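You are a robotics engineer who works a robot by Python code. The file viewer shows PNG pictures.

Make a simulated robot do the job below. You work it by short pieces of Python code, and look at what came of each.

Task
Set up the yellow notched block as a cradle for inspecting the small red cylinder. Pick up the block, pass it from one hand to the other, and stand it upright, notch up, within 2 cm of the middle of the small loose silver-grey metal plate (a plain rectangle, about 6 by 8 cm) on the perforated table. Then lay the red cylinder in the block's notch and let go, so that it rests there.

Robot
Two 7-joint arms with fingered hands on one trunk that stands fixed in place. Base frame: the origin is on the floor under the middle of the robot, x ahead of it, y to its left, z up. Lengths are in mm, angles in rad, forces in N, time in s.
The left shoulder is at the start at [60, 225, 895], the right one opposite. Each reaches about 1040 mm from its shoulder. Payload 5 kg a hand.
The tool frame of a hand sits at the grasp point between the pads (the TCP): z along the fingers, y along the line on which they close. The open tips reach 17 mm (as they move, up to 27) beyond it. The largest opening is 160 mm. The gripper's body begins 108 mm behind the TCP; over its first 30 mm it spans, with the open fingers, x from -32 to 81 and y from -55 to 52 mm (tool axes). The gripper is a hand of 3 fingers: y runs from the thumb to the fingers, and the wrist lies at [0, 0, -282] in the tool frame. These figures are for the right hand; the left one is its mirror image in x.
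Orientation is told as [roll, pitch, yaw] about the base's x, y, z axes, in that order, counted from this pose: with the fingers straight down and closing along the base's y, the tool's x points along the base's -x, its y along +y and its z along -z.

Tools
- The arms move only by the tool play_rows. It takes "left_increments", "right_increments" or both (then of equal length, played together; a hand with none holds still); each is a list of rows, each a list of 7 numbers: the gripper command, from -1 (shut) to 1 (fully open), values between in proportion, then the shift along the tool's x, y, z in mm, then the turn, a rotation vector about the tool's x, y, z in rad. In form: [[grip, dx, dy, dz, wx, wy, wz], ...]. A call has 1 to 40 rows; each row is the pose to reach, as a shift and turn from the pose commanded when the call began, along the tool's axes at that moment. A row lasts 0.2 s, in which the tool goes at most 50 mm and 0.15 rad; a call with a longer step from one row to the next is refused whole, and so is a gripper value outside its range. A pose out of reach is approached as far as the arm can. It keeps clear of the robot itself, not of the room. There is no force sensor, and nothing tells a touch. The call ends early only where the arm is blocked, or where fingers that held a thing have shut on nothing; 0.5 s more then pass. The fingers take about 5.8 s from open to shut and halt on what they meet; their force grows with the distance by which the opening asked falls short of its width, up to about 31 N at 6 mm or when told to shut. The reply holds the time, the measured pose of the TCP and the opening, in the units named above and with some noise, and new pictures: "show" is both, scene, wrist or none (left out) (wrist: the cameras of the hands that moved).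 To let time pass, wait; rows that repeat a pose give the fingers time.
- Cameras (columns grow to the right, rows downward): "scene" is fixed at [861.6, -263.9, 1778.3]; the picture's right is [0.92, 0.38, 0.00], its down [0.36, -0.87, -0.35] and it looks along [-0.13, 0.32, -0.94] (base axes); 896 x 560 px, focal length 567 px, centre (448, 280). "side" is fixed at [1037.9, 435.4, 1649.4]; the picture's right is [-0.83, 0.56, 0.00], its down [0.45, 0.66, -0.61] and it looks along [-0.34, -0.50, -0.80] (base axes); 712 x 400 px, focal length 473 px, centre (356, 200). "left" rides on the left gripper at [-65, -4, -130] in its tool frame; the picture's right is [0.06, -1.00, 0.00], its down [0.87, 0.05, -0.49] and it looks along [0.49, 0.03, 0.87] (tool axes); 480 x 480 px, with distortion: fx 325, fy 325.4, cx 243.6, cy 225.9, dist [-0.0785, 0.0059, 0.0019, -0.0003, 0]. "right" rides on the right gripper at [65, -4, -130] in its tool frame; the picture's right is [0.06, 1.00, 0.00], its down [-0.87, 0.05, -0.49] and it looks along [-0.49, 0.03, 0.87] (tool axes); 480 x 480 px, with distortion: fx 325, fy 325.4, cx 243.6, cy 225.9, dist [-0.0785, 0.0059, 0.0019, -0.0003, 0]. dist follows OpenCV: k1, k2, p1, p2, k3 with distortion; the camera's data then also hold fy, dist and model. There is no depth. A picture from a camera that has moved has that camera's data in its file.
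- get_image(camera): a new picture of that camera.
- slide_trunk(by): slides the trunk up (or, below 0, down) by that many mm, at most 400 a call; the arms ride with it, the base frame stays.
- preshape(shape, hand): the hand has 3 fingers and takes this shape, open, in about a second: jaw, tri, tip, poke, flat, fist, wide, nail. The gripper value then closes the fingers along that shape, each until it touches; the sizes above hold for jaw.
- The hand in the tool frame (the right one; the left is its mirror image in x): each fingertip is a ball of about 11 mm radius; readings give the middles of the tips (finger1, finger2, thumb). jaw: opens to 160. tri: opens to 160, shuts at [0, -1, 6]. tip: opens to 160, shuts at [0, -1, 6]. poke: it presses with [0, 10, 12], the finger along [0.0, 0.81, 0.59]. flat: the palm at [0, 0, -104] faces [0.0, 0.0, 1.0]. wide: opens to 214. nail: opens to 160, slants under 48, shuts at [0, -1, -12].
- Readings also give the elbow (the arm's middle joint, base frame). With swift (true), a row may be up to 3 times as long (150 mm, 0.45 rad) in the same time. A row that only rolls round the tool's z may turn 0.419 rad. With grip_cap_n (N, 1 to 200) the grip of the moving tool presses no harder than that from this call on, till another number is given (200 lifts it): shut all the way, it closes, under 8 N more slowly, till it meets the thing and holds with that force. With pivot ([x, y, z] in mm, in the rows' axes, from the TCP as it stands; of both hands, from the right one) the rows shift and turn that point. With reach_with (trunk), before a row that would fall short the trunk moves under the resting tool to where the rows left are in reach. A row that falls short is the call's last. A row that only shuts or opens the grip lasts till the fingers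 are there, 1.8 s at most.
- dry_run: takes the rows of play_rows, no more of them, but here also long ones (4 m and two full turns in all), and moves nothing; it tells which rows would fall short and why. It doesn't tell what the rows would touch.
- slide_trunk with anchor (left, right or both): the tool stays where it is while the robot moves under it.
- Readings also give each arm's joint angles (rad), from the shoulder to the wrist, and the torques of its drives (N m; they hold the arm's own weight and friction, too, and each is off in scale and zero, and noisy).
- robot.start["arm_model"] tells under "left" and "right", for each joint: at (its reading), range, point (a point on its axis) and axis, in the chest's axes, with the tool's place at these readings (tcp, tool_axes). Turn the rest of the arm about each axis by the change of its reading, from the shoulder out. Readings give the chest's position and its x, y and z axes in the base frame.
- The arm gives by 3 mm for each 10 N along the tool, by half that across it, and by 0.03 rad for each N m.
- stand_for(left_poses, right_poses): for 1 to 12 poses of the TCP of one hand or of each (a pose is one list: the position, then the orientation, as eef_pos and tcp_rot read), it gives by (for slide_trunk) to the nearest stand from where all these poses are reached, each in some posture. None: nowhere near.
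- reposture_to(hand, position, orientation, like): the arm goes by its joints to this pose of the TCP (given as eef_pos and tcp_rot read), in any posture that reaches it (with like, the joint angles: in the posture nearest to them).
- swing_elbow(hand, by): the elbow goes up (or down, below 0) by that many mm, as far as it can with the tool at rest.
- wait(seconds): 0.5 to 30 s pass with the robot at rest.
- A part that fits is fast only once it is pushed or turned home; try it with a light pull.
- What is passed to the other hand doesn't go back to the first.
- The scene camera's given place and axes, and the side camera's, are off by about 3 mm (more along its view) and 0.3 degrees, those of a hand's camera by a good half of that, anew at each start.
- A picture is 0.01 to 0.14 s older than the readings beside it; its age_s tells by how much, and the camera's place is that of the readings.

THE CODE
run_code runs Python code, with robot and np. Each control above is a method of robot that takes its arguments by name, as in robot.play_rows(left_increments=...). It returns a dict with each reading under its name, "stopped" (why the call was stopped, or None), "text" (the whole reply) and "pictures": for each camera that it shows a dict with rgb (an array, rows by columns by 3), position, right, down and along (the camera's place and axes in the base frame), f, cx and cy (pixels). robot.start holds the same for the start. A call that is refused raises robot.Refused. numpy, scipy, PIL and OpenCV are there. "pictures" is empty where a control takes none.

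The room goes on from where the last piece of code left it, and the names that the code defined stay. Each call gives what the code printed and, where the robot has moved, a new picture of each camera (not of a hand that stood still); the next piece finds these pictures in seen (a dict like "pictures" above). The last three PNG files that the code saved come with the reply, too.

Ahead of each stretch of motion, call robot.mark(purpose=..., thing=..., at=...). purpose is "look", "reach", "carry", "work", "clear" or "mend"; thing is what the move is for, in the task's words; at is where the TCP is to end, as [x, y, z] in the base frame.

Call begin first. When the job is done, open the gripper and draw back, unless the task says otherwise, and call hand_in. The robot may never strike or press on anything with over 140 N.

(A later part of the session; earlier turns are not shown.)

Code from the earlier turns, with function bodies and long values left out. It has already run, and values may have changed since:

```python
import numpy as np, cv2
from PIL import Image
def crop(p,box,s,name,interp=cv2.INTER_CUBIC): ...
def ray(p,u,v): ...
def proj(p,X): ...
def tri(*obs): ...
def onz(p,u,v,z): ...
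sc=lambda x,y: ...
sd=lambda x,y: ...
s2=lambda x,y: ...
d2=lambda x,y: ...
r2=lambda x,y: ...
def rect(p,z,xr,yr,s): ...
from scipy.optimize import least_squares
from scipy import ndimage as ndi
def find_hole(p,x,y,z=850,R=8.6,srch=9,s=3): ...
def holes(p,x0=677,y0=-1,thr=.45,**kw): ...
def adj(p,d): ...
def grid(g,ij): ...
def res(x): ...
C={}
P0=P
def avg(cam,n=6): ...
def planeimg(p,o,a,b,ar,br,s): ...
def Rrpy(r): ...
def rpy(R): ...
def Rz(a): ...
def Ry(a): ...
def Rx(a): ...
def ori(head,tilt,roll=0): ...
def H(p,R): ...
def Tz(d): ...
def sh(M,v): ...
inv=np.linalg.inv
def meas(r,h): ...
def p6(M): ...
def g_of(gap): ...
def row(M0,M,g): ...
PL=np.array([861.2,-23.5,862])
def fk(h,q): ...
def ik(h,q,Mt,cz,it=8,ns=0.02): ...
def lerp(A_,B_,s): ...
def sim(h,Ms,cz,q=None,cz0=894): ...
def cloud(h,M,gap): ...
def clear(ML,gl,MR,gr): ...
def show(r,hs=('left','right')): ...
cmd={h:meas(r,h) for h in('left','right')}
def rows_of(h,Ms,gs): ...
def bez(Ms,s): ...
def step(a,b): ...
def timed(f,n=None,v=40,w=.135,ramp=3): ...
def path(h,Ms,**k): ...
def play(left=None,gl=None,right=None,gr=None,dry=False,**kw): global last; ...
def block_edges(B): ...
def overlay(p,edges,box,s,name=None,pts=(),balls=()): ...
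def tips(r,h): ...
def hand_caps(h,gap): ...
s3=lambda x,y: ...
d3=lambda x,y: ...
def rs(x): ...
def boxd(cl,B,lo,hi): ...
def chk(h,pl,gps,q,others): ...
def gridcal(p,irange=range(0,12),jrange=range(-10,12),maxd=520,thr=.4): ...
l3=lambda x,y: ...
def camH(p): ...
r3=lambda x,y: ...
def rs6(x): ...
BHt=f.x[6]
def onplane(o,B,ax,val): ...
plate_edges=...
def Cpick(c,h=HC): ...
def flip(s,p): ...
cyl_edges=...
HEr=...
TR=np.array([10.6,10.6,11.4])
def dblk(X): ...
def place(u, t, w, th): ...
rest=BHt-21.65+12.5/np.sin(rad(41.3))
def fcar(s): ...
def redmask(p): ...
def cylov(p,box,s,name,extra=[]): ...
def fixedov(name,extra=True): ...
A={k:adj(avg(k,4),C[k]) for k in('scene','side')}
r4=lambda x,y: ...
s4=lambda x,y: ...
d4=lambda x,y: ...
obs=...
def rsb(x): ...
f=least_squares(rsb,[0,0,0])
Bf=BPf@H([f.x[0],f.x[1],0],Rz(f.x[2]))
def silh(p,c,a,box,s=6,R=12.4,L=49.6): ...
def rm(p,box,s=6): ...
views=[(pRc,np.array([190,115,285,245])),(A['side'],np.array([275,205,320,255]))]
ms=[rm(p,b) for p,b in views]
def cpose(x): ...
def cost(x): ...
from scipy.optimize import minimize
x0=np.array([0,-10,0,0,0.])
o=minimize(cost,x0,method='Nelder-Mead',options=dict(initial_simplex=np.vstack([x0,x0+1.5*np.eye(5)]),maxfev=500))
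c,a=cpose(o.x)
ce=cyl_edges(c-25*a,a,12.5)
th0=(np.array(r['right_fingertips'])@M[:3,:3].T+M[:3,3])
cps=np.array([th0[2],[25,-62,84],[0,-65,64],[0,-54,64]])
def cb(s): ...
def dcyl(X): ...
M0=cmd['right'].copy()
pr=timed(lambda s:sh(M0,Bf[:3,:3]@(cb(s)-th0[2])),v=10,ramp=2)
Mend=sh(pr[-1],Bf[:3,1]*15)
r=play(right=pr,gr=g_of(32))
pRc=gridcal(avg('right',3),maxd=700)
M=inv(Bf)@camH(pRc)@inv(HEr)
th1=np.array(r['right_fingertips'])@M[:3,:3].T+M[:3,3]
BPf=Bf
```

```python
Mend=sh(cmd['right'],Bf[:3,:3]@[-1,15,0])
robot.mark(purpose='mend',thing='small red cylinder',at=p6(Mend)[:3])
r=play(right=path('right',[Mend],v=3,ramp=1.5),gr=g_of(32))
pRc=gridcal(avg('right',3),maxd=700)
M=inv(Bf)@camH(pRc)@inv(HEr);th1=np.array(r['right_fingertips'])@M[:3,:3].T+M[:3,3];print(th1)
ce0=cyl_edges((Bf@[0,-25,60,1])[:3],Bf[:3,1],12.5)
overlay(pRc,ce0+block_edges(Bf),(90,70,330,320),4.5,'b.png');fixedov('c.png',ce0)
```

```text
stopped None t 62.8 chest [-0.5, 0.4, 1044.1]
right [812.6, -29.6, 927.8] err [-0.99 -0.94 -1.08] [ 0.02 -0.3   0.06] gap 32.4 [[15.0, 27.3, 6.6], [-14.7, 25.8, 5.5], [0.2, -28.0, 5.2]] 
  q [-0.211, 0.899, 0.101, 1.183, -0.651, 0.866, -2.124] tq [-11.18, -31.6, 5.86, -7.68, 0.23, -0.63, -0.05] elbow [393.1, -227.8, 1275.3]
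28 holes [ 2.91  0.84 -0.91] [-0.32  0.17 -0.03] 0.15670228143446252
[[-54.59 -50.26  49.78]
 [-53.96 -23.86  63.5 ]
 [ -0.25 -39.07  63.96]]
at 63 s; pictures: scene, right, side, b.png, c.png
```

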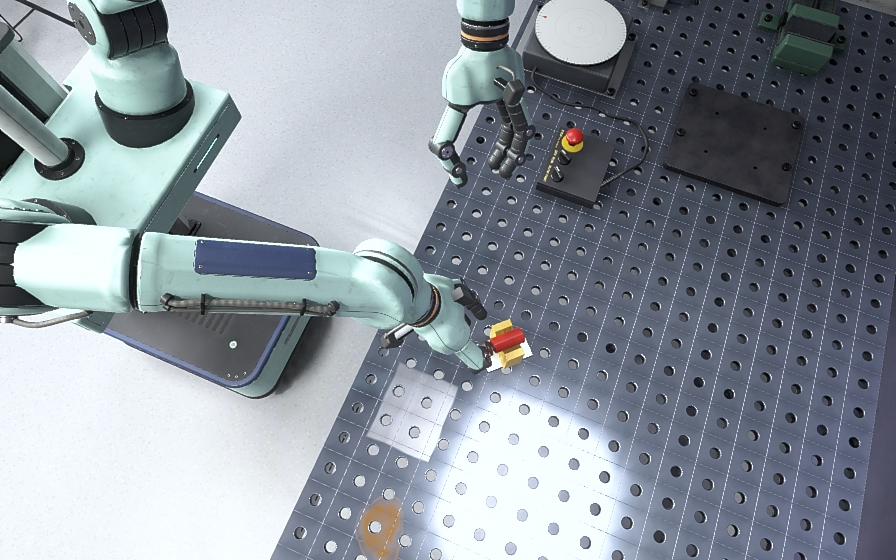

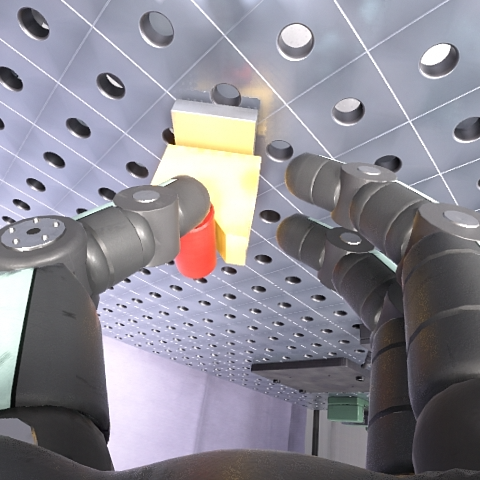

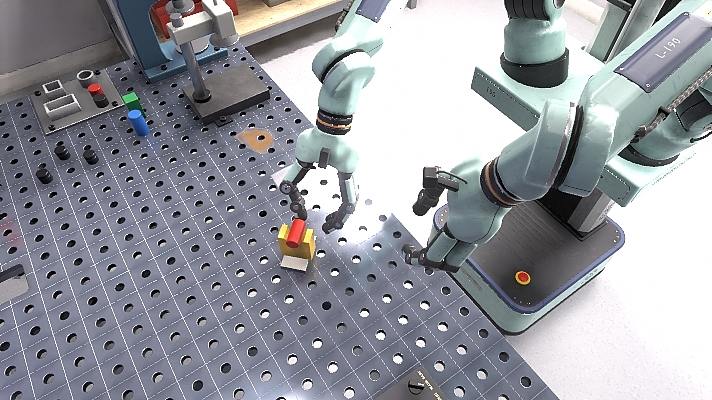

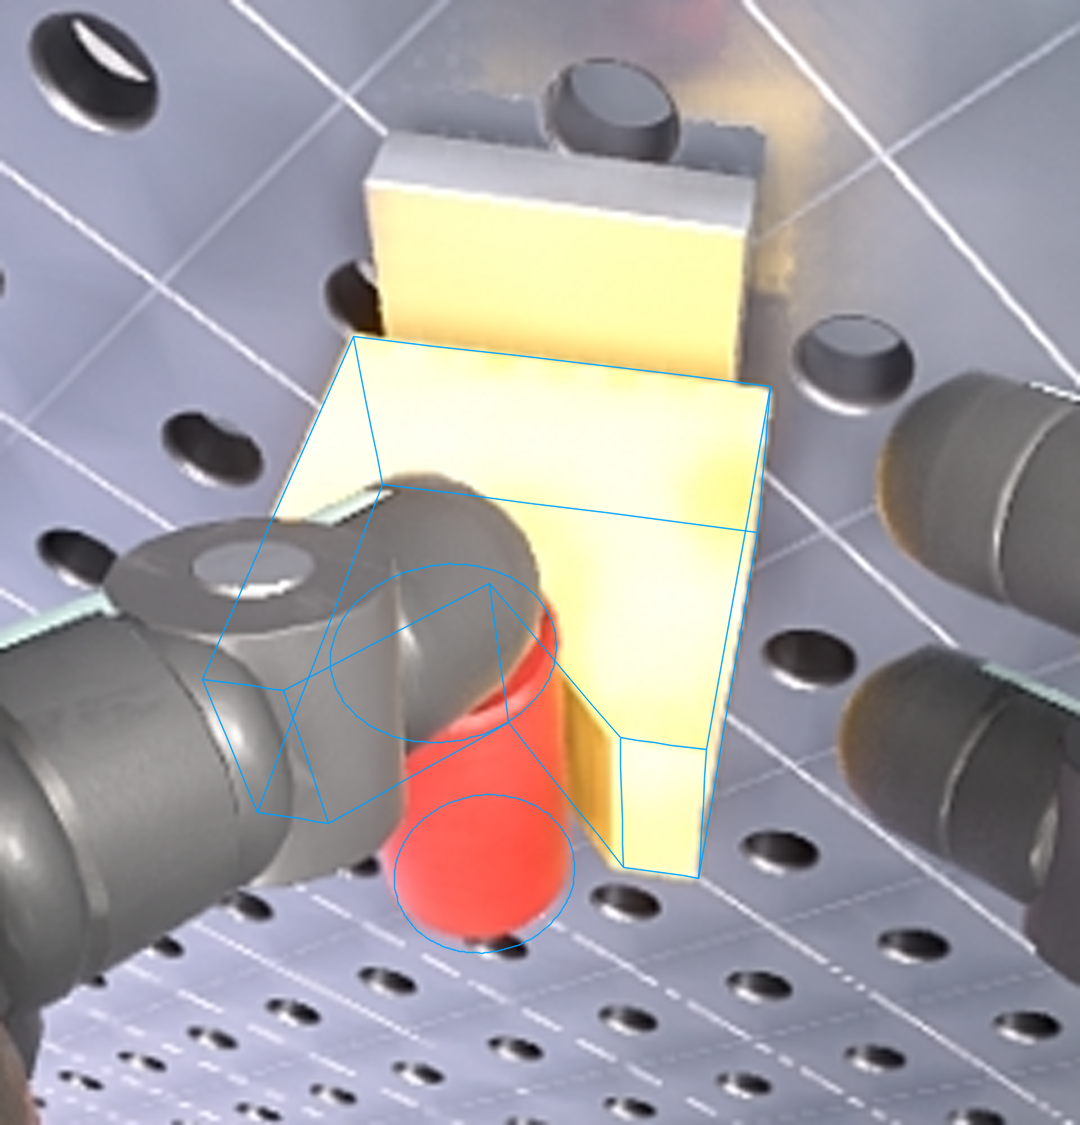

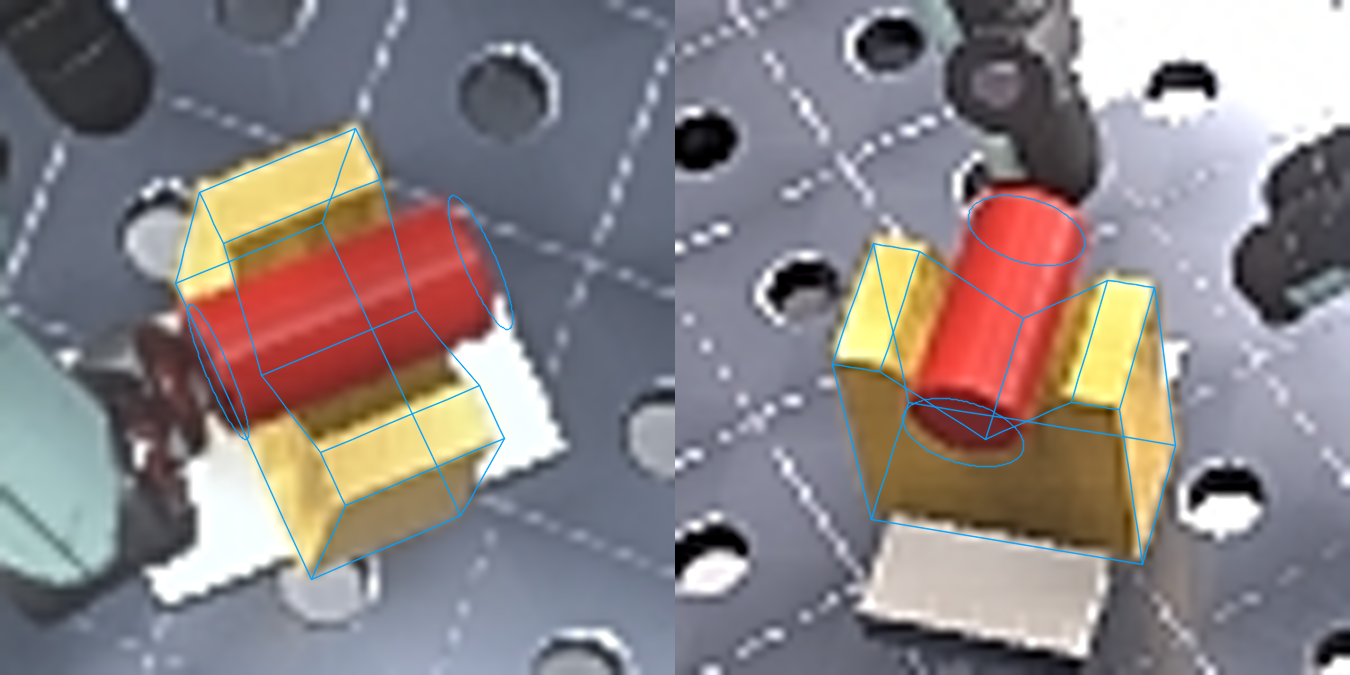

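```python
Mend=sh(cmd['right'],Bf[:3,:3]@[0,-115,85])
pr=path('right',[sh(cmd['right'],Bf[:3,:3]@[0,-55,0]),Mend],v=24)
if play(right=pr,gr=g_of(80),dry=True):
    robot.mark(purpose='clear',thing='small red cylinder',at=p6(Mend)[:3])
    r=play(right=pr,gr=[g_of(32)]*2+[g_of(80)]*(len(pr)-2))
A={k:adj(avg(k,4),C[k]) for k in('scene','side')};pRc=gridcal(avg('right',3),maxd=700)
views=[(A['scene'],np.array([480,318,535,362])),(A['side'],np.array([275,208,320,258]))]
ms=[rm(p,b) for p,b in views]
x0=np.array([0,-2,0,0,0.]);o=minimize(cost,x0,method='Nelder-Mead',options=dict(initial_simplex=np.vstack([x0,x0+1.5*np.eye(5)]),maxfev=400));print('cylinder in block',o.x,o.fun)
print('block from plate middle',np.linalg.norm(Bf[:2,3]-PL[:2]))
E=block_edges(Bf)+plate_edges(849,861)
Image.fromarray(np.hstack([overlay(A['scene'],E,(470,305,545,380),9),overlay(A['side'],E,(260,203,335,278),9)])).save('c.png')
u,v=proj(pRc,Bf[:3,3]+[0,0,30])[0].astype(int);crop(pRc['rgb'][::-1,::-1],(479-u-70,479-v-70,479-u+70,479-v+70),6,'b.png')
Image.fromarray(np.hstack([cv2.resize(p['rgb'][100:230,510:660],None,fx=4,fy=4) for p in(P0['scene'],A['scene'])])).save('a.png')
```

```text
every row is in reach
right fingertips at the last pose, as now bent (base frame): [[705.0, -101.0, 997.0], [724.0, -81.0, 1010.0], [752.0, -130.0, 1011.0]]
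stopped None t 65.7 chest [-0.6, 0.3, 1043.8]
right [730.2, -109.9, 1011.3] err [-0.36  0.98  0.03] [-0.1   0.04  0.01] gap 79.2 [[15.4, 49.9, 6.1], [-15.0, 51.0, 7.0], [0.1, -52.3, 5.6]] 
  q [-0.154, 0.56, 0.103, 1.497, -0.6, 0.88, -2.197] tq [-9.61, -25.65, 6.22, -8.11, 0.19, -0.4, -0.06] elbow [300.4, -293.8, 1354.5]
73 holes [ 2.74  0.06 -0.76] [-0.18  0.08 -0.06] 0.15142888951265832
cylinder in block [-0.75 -2.01  2.42 -0.25 -0.42] 0.12286427474799866
block from plate middle 1.7017498323836022
at 66 s; pictures: scene, right, side, c.png, b.png, a.png
```

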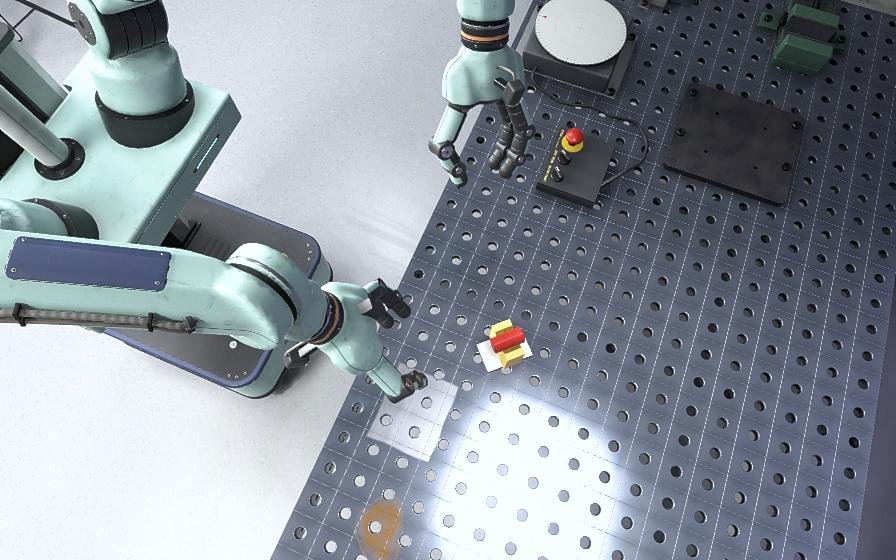

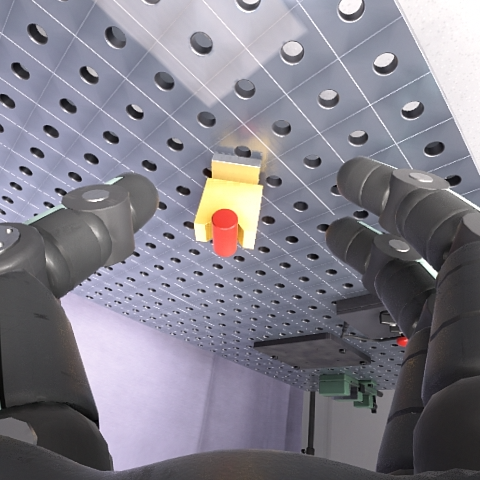

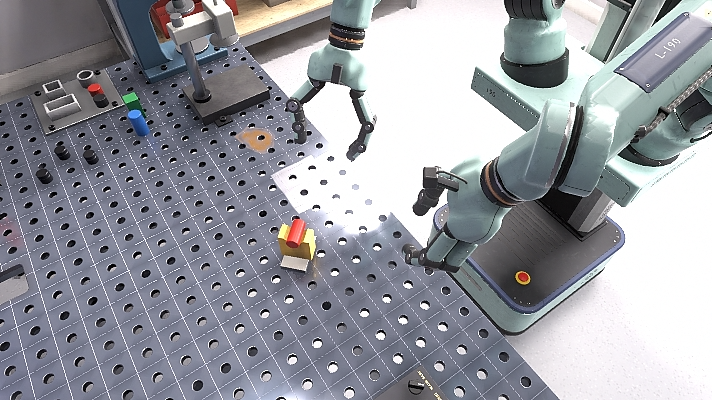

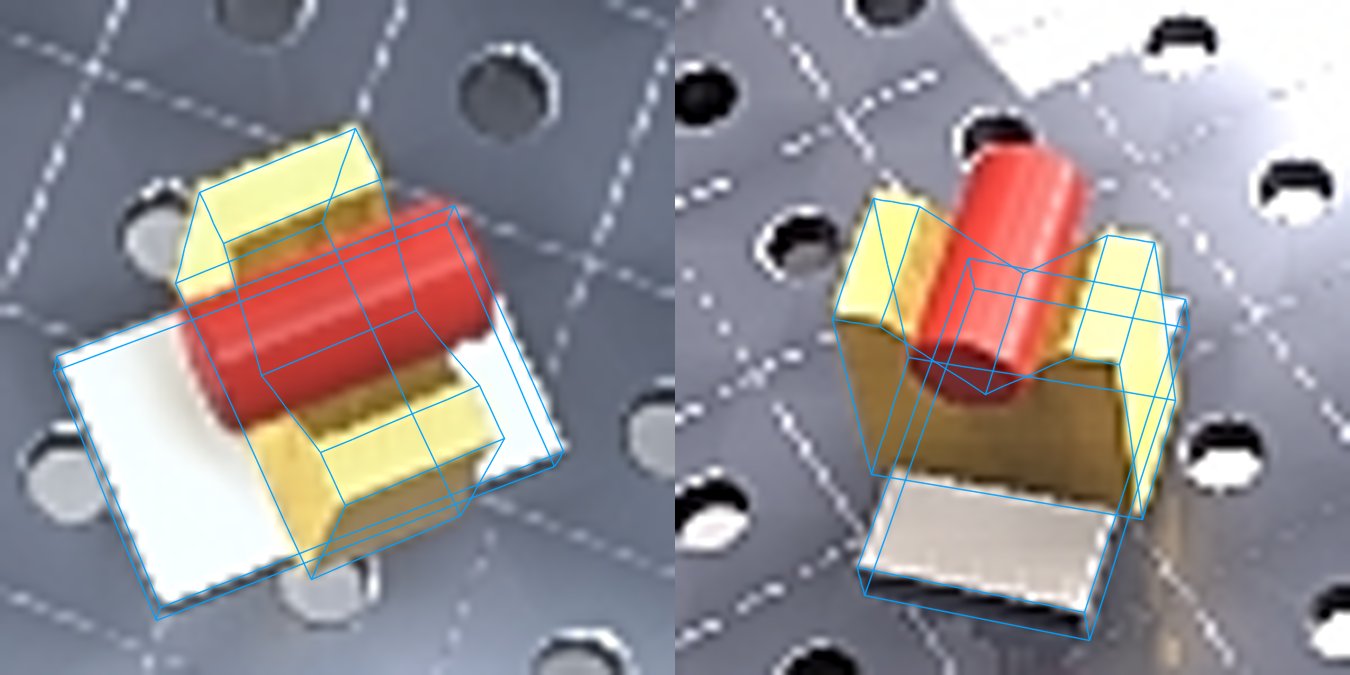

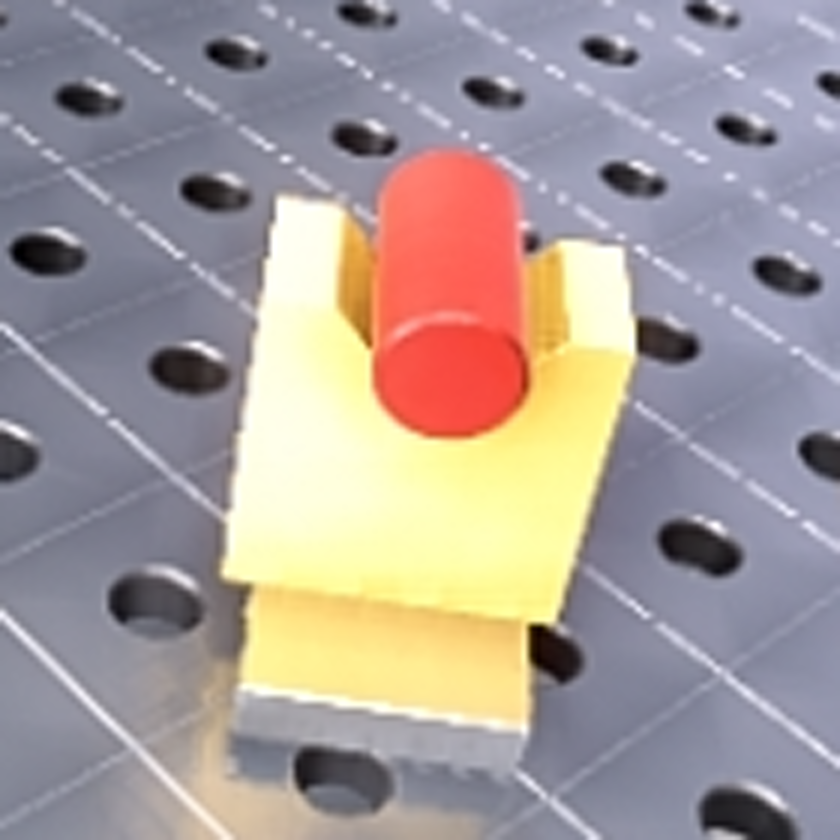

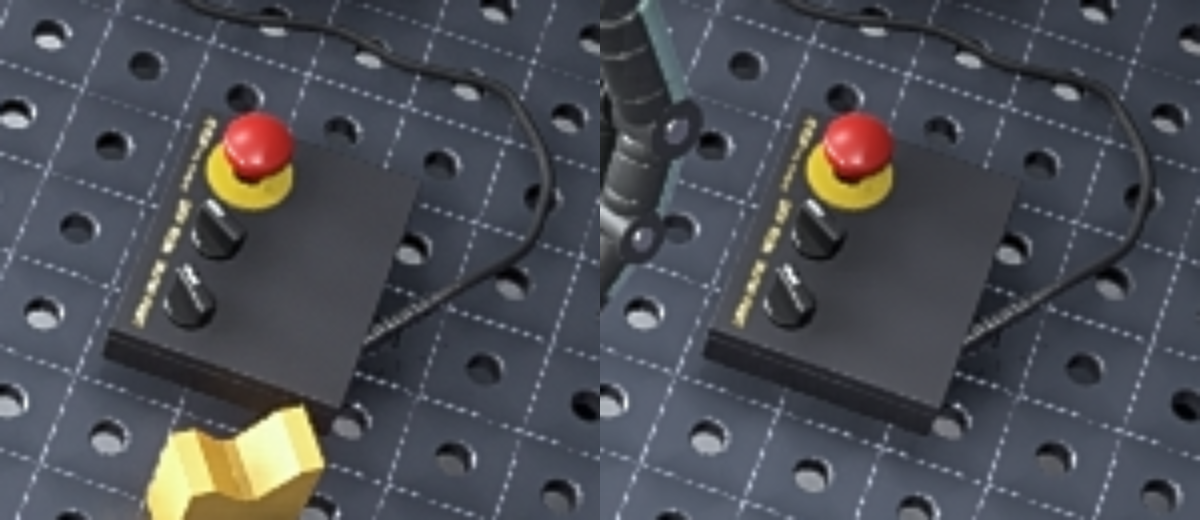

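Request:
hand_in()

```text
Handed in.
```

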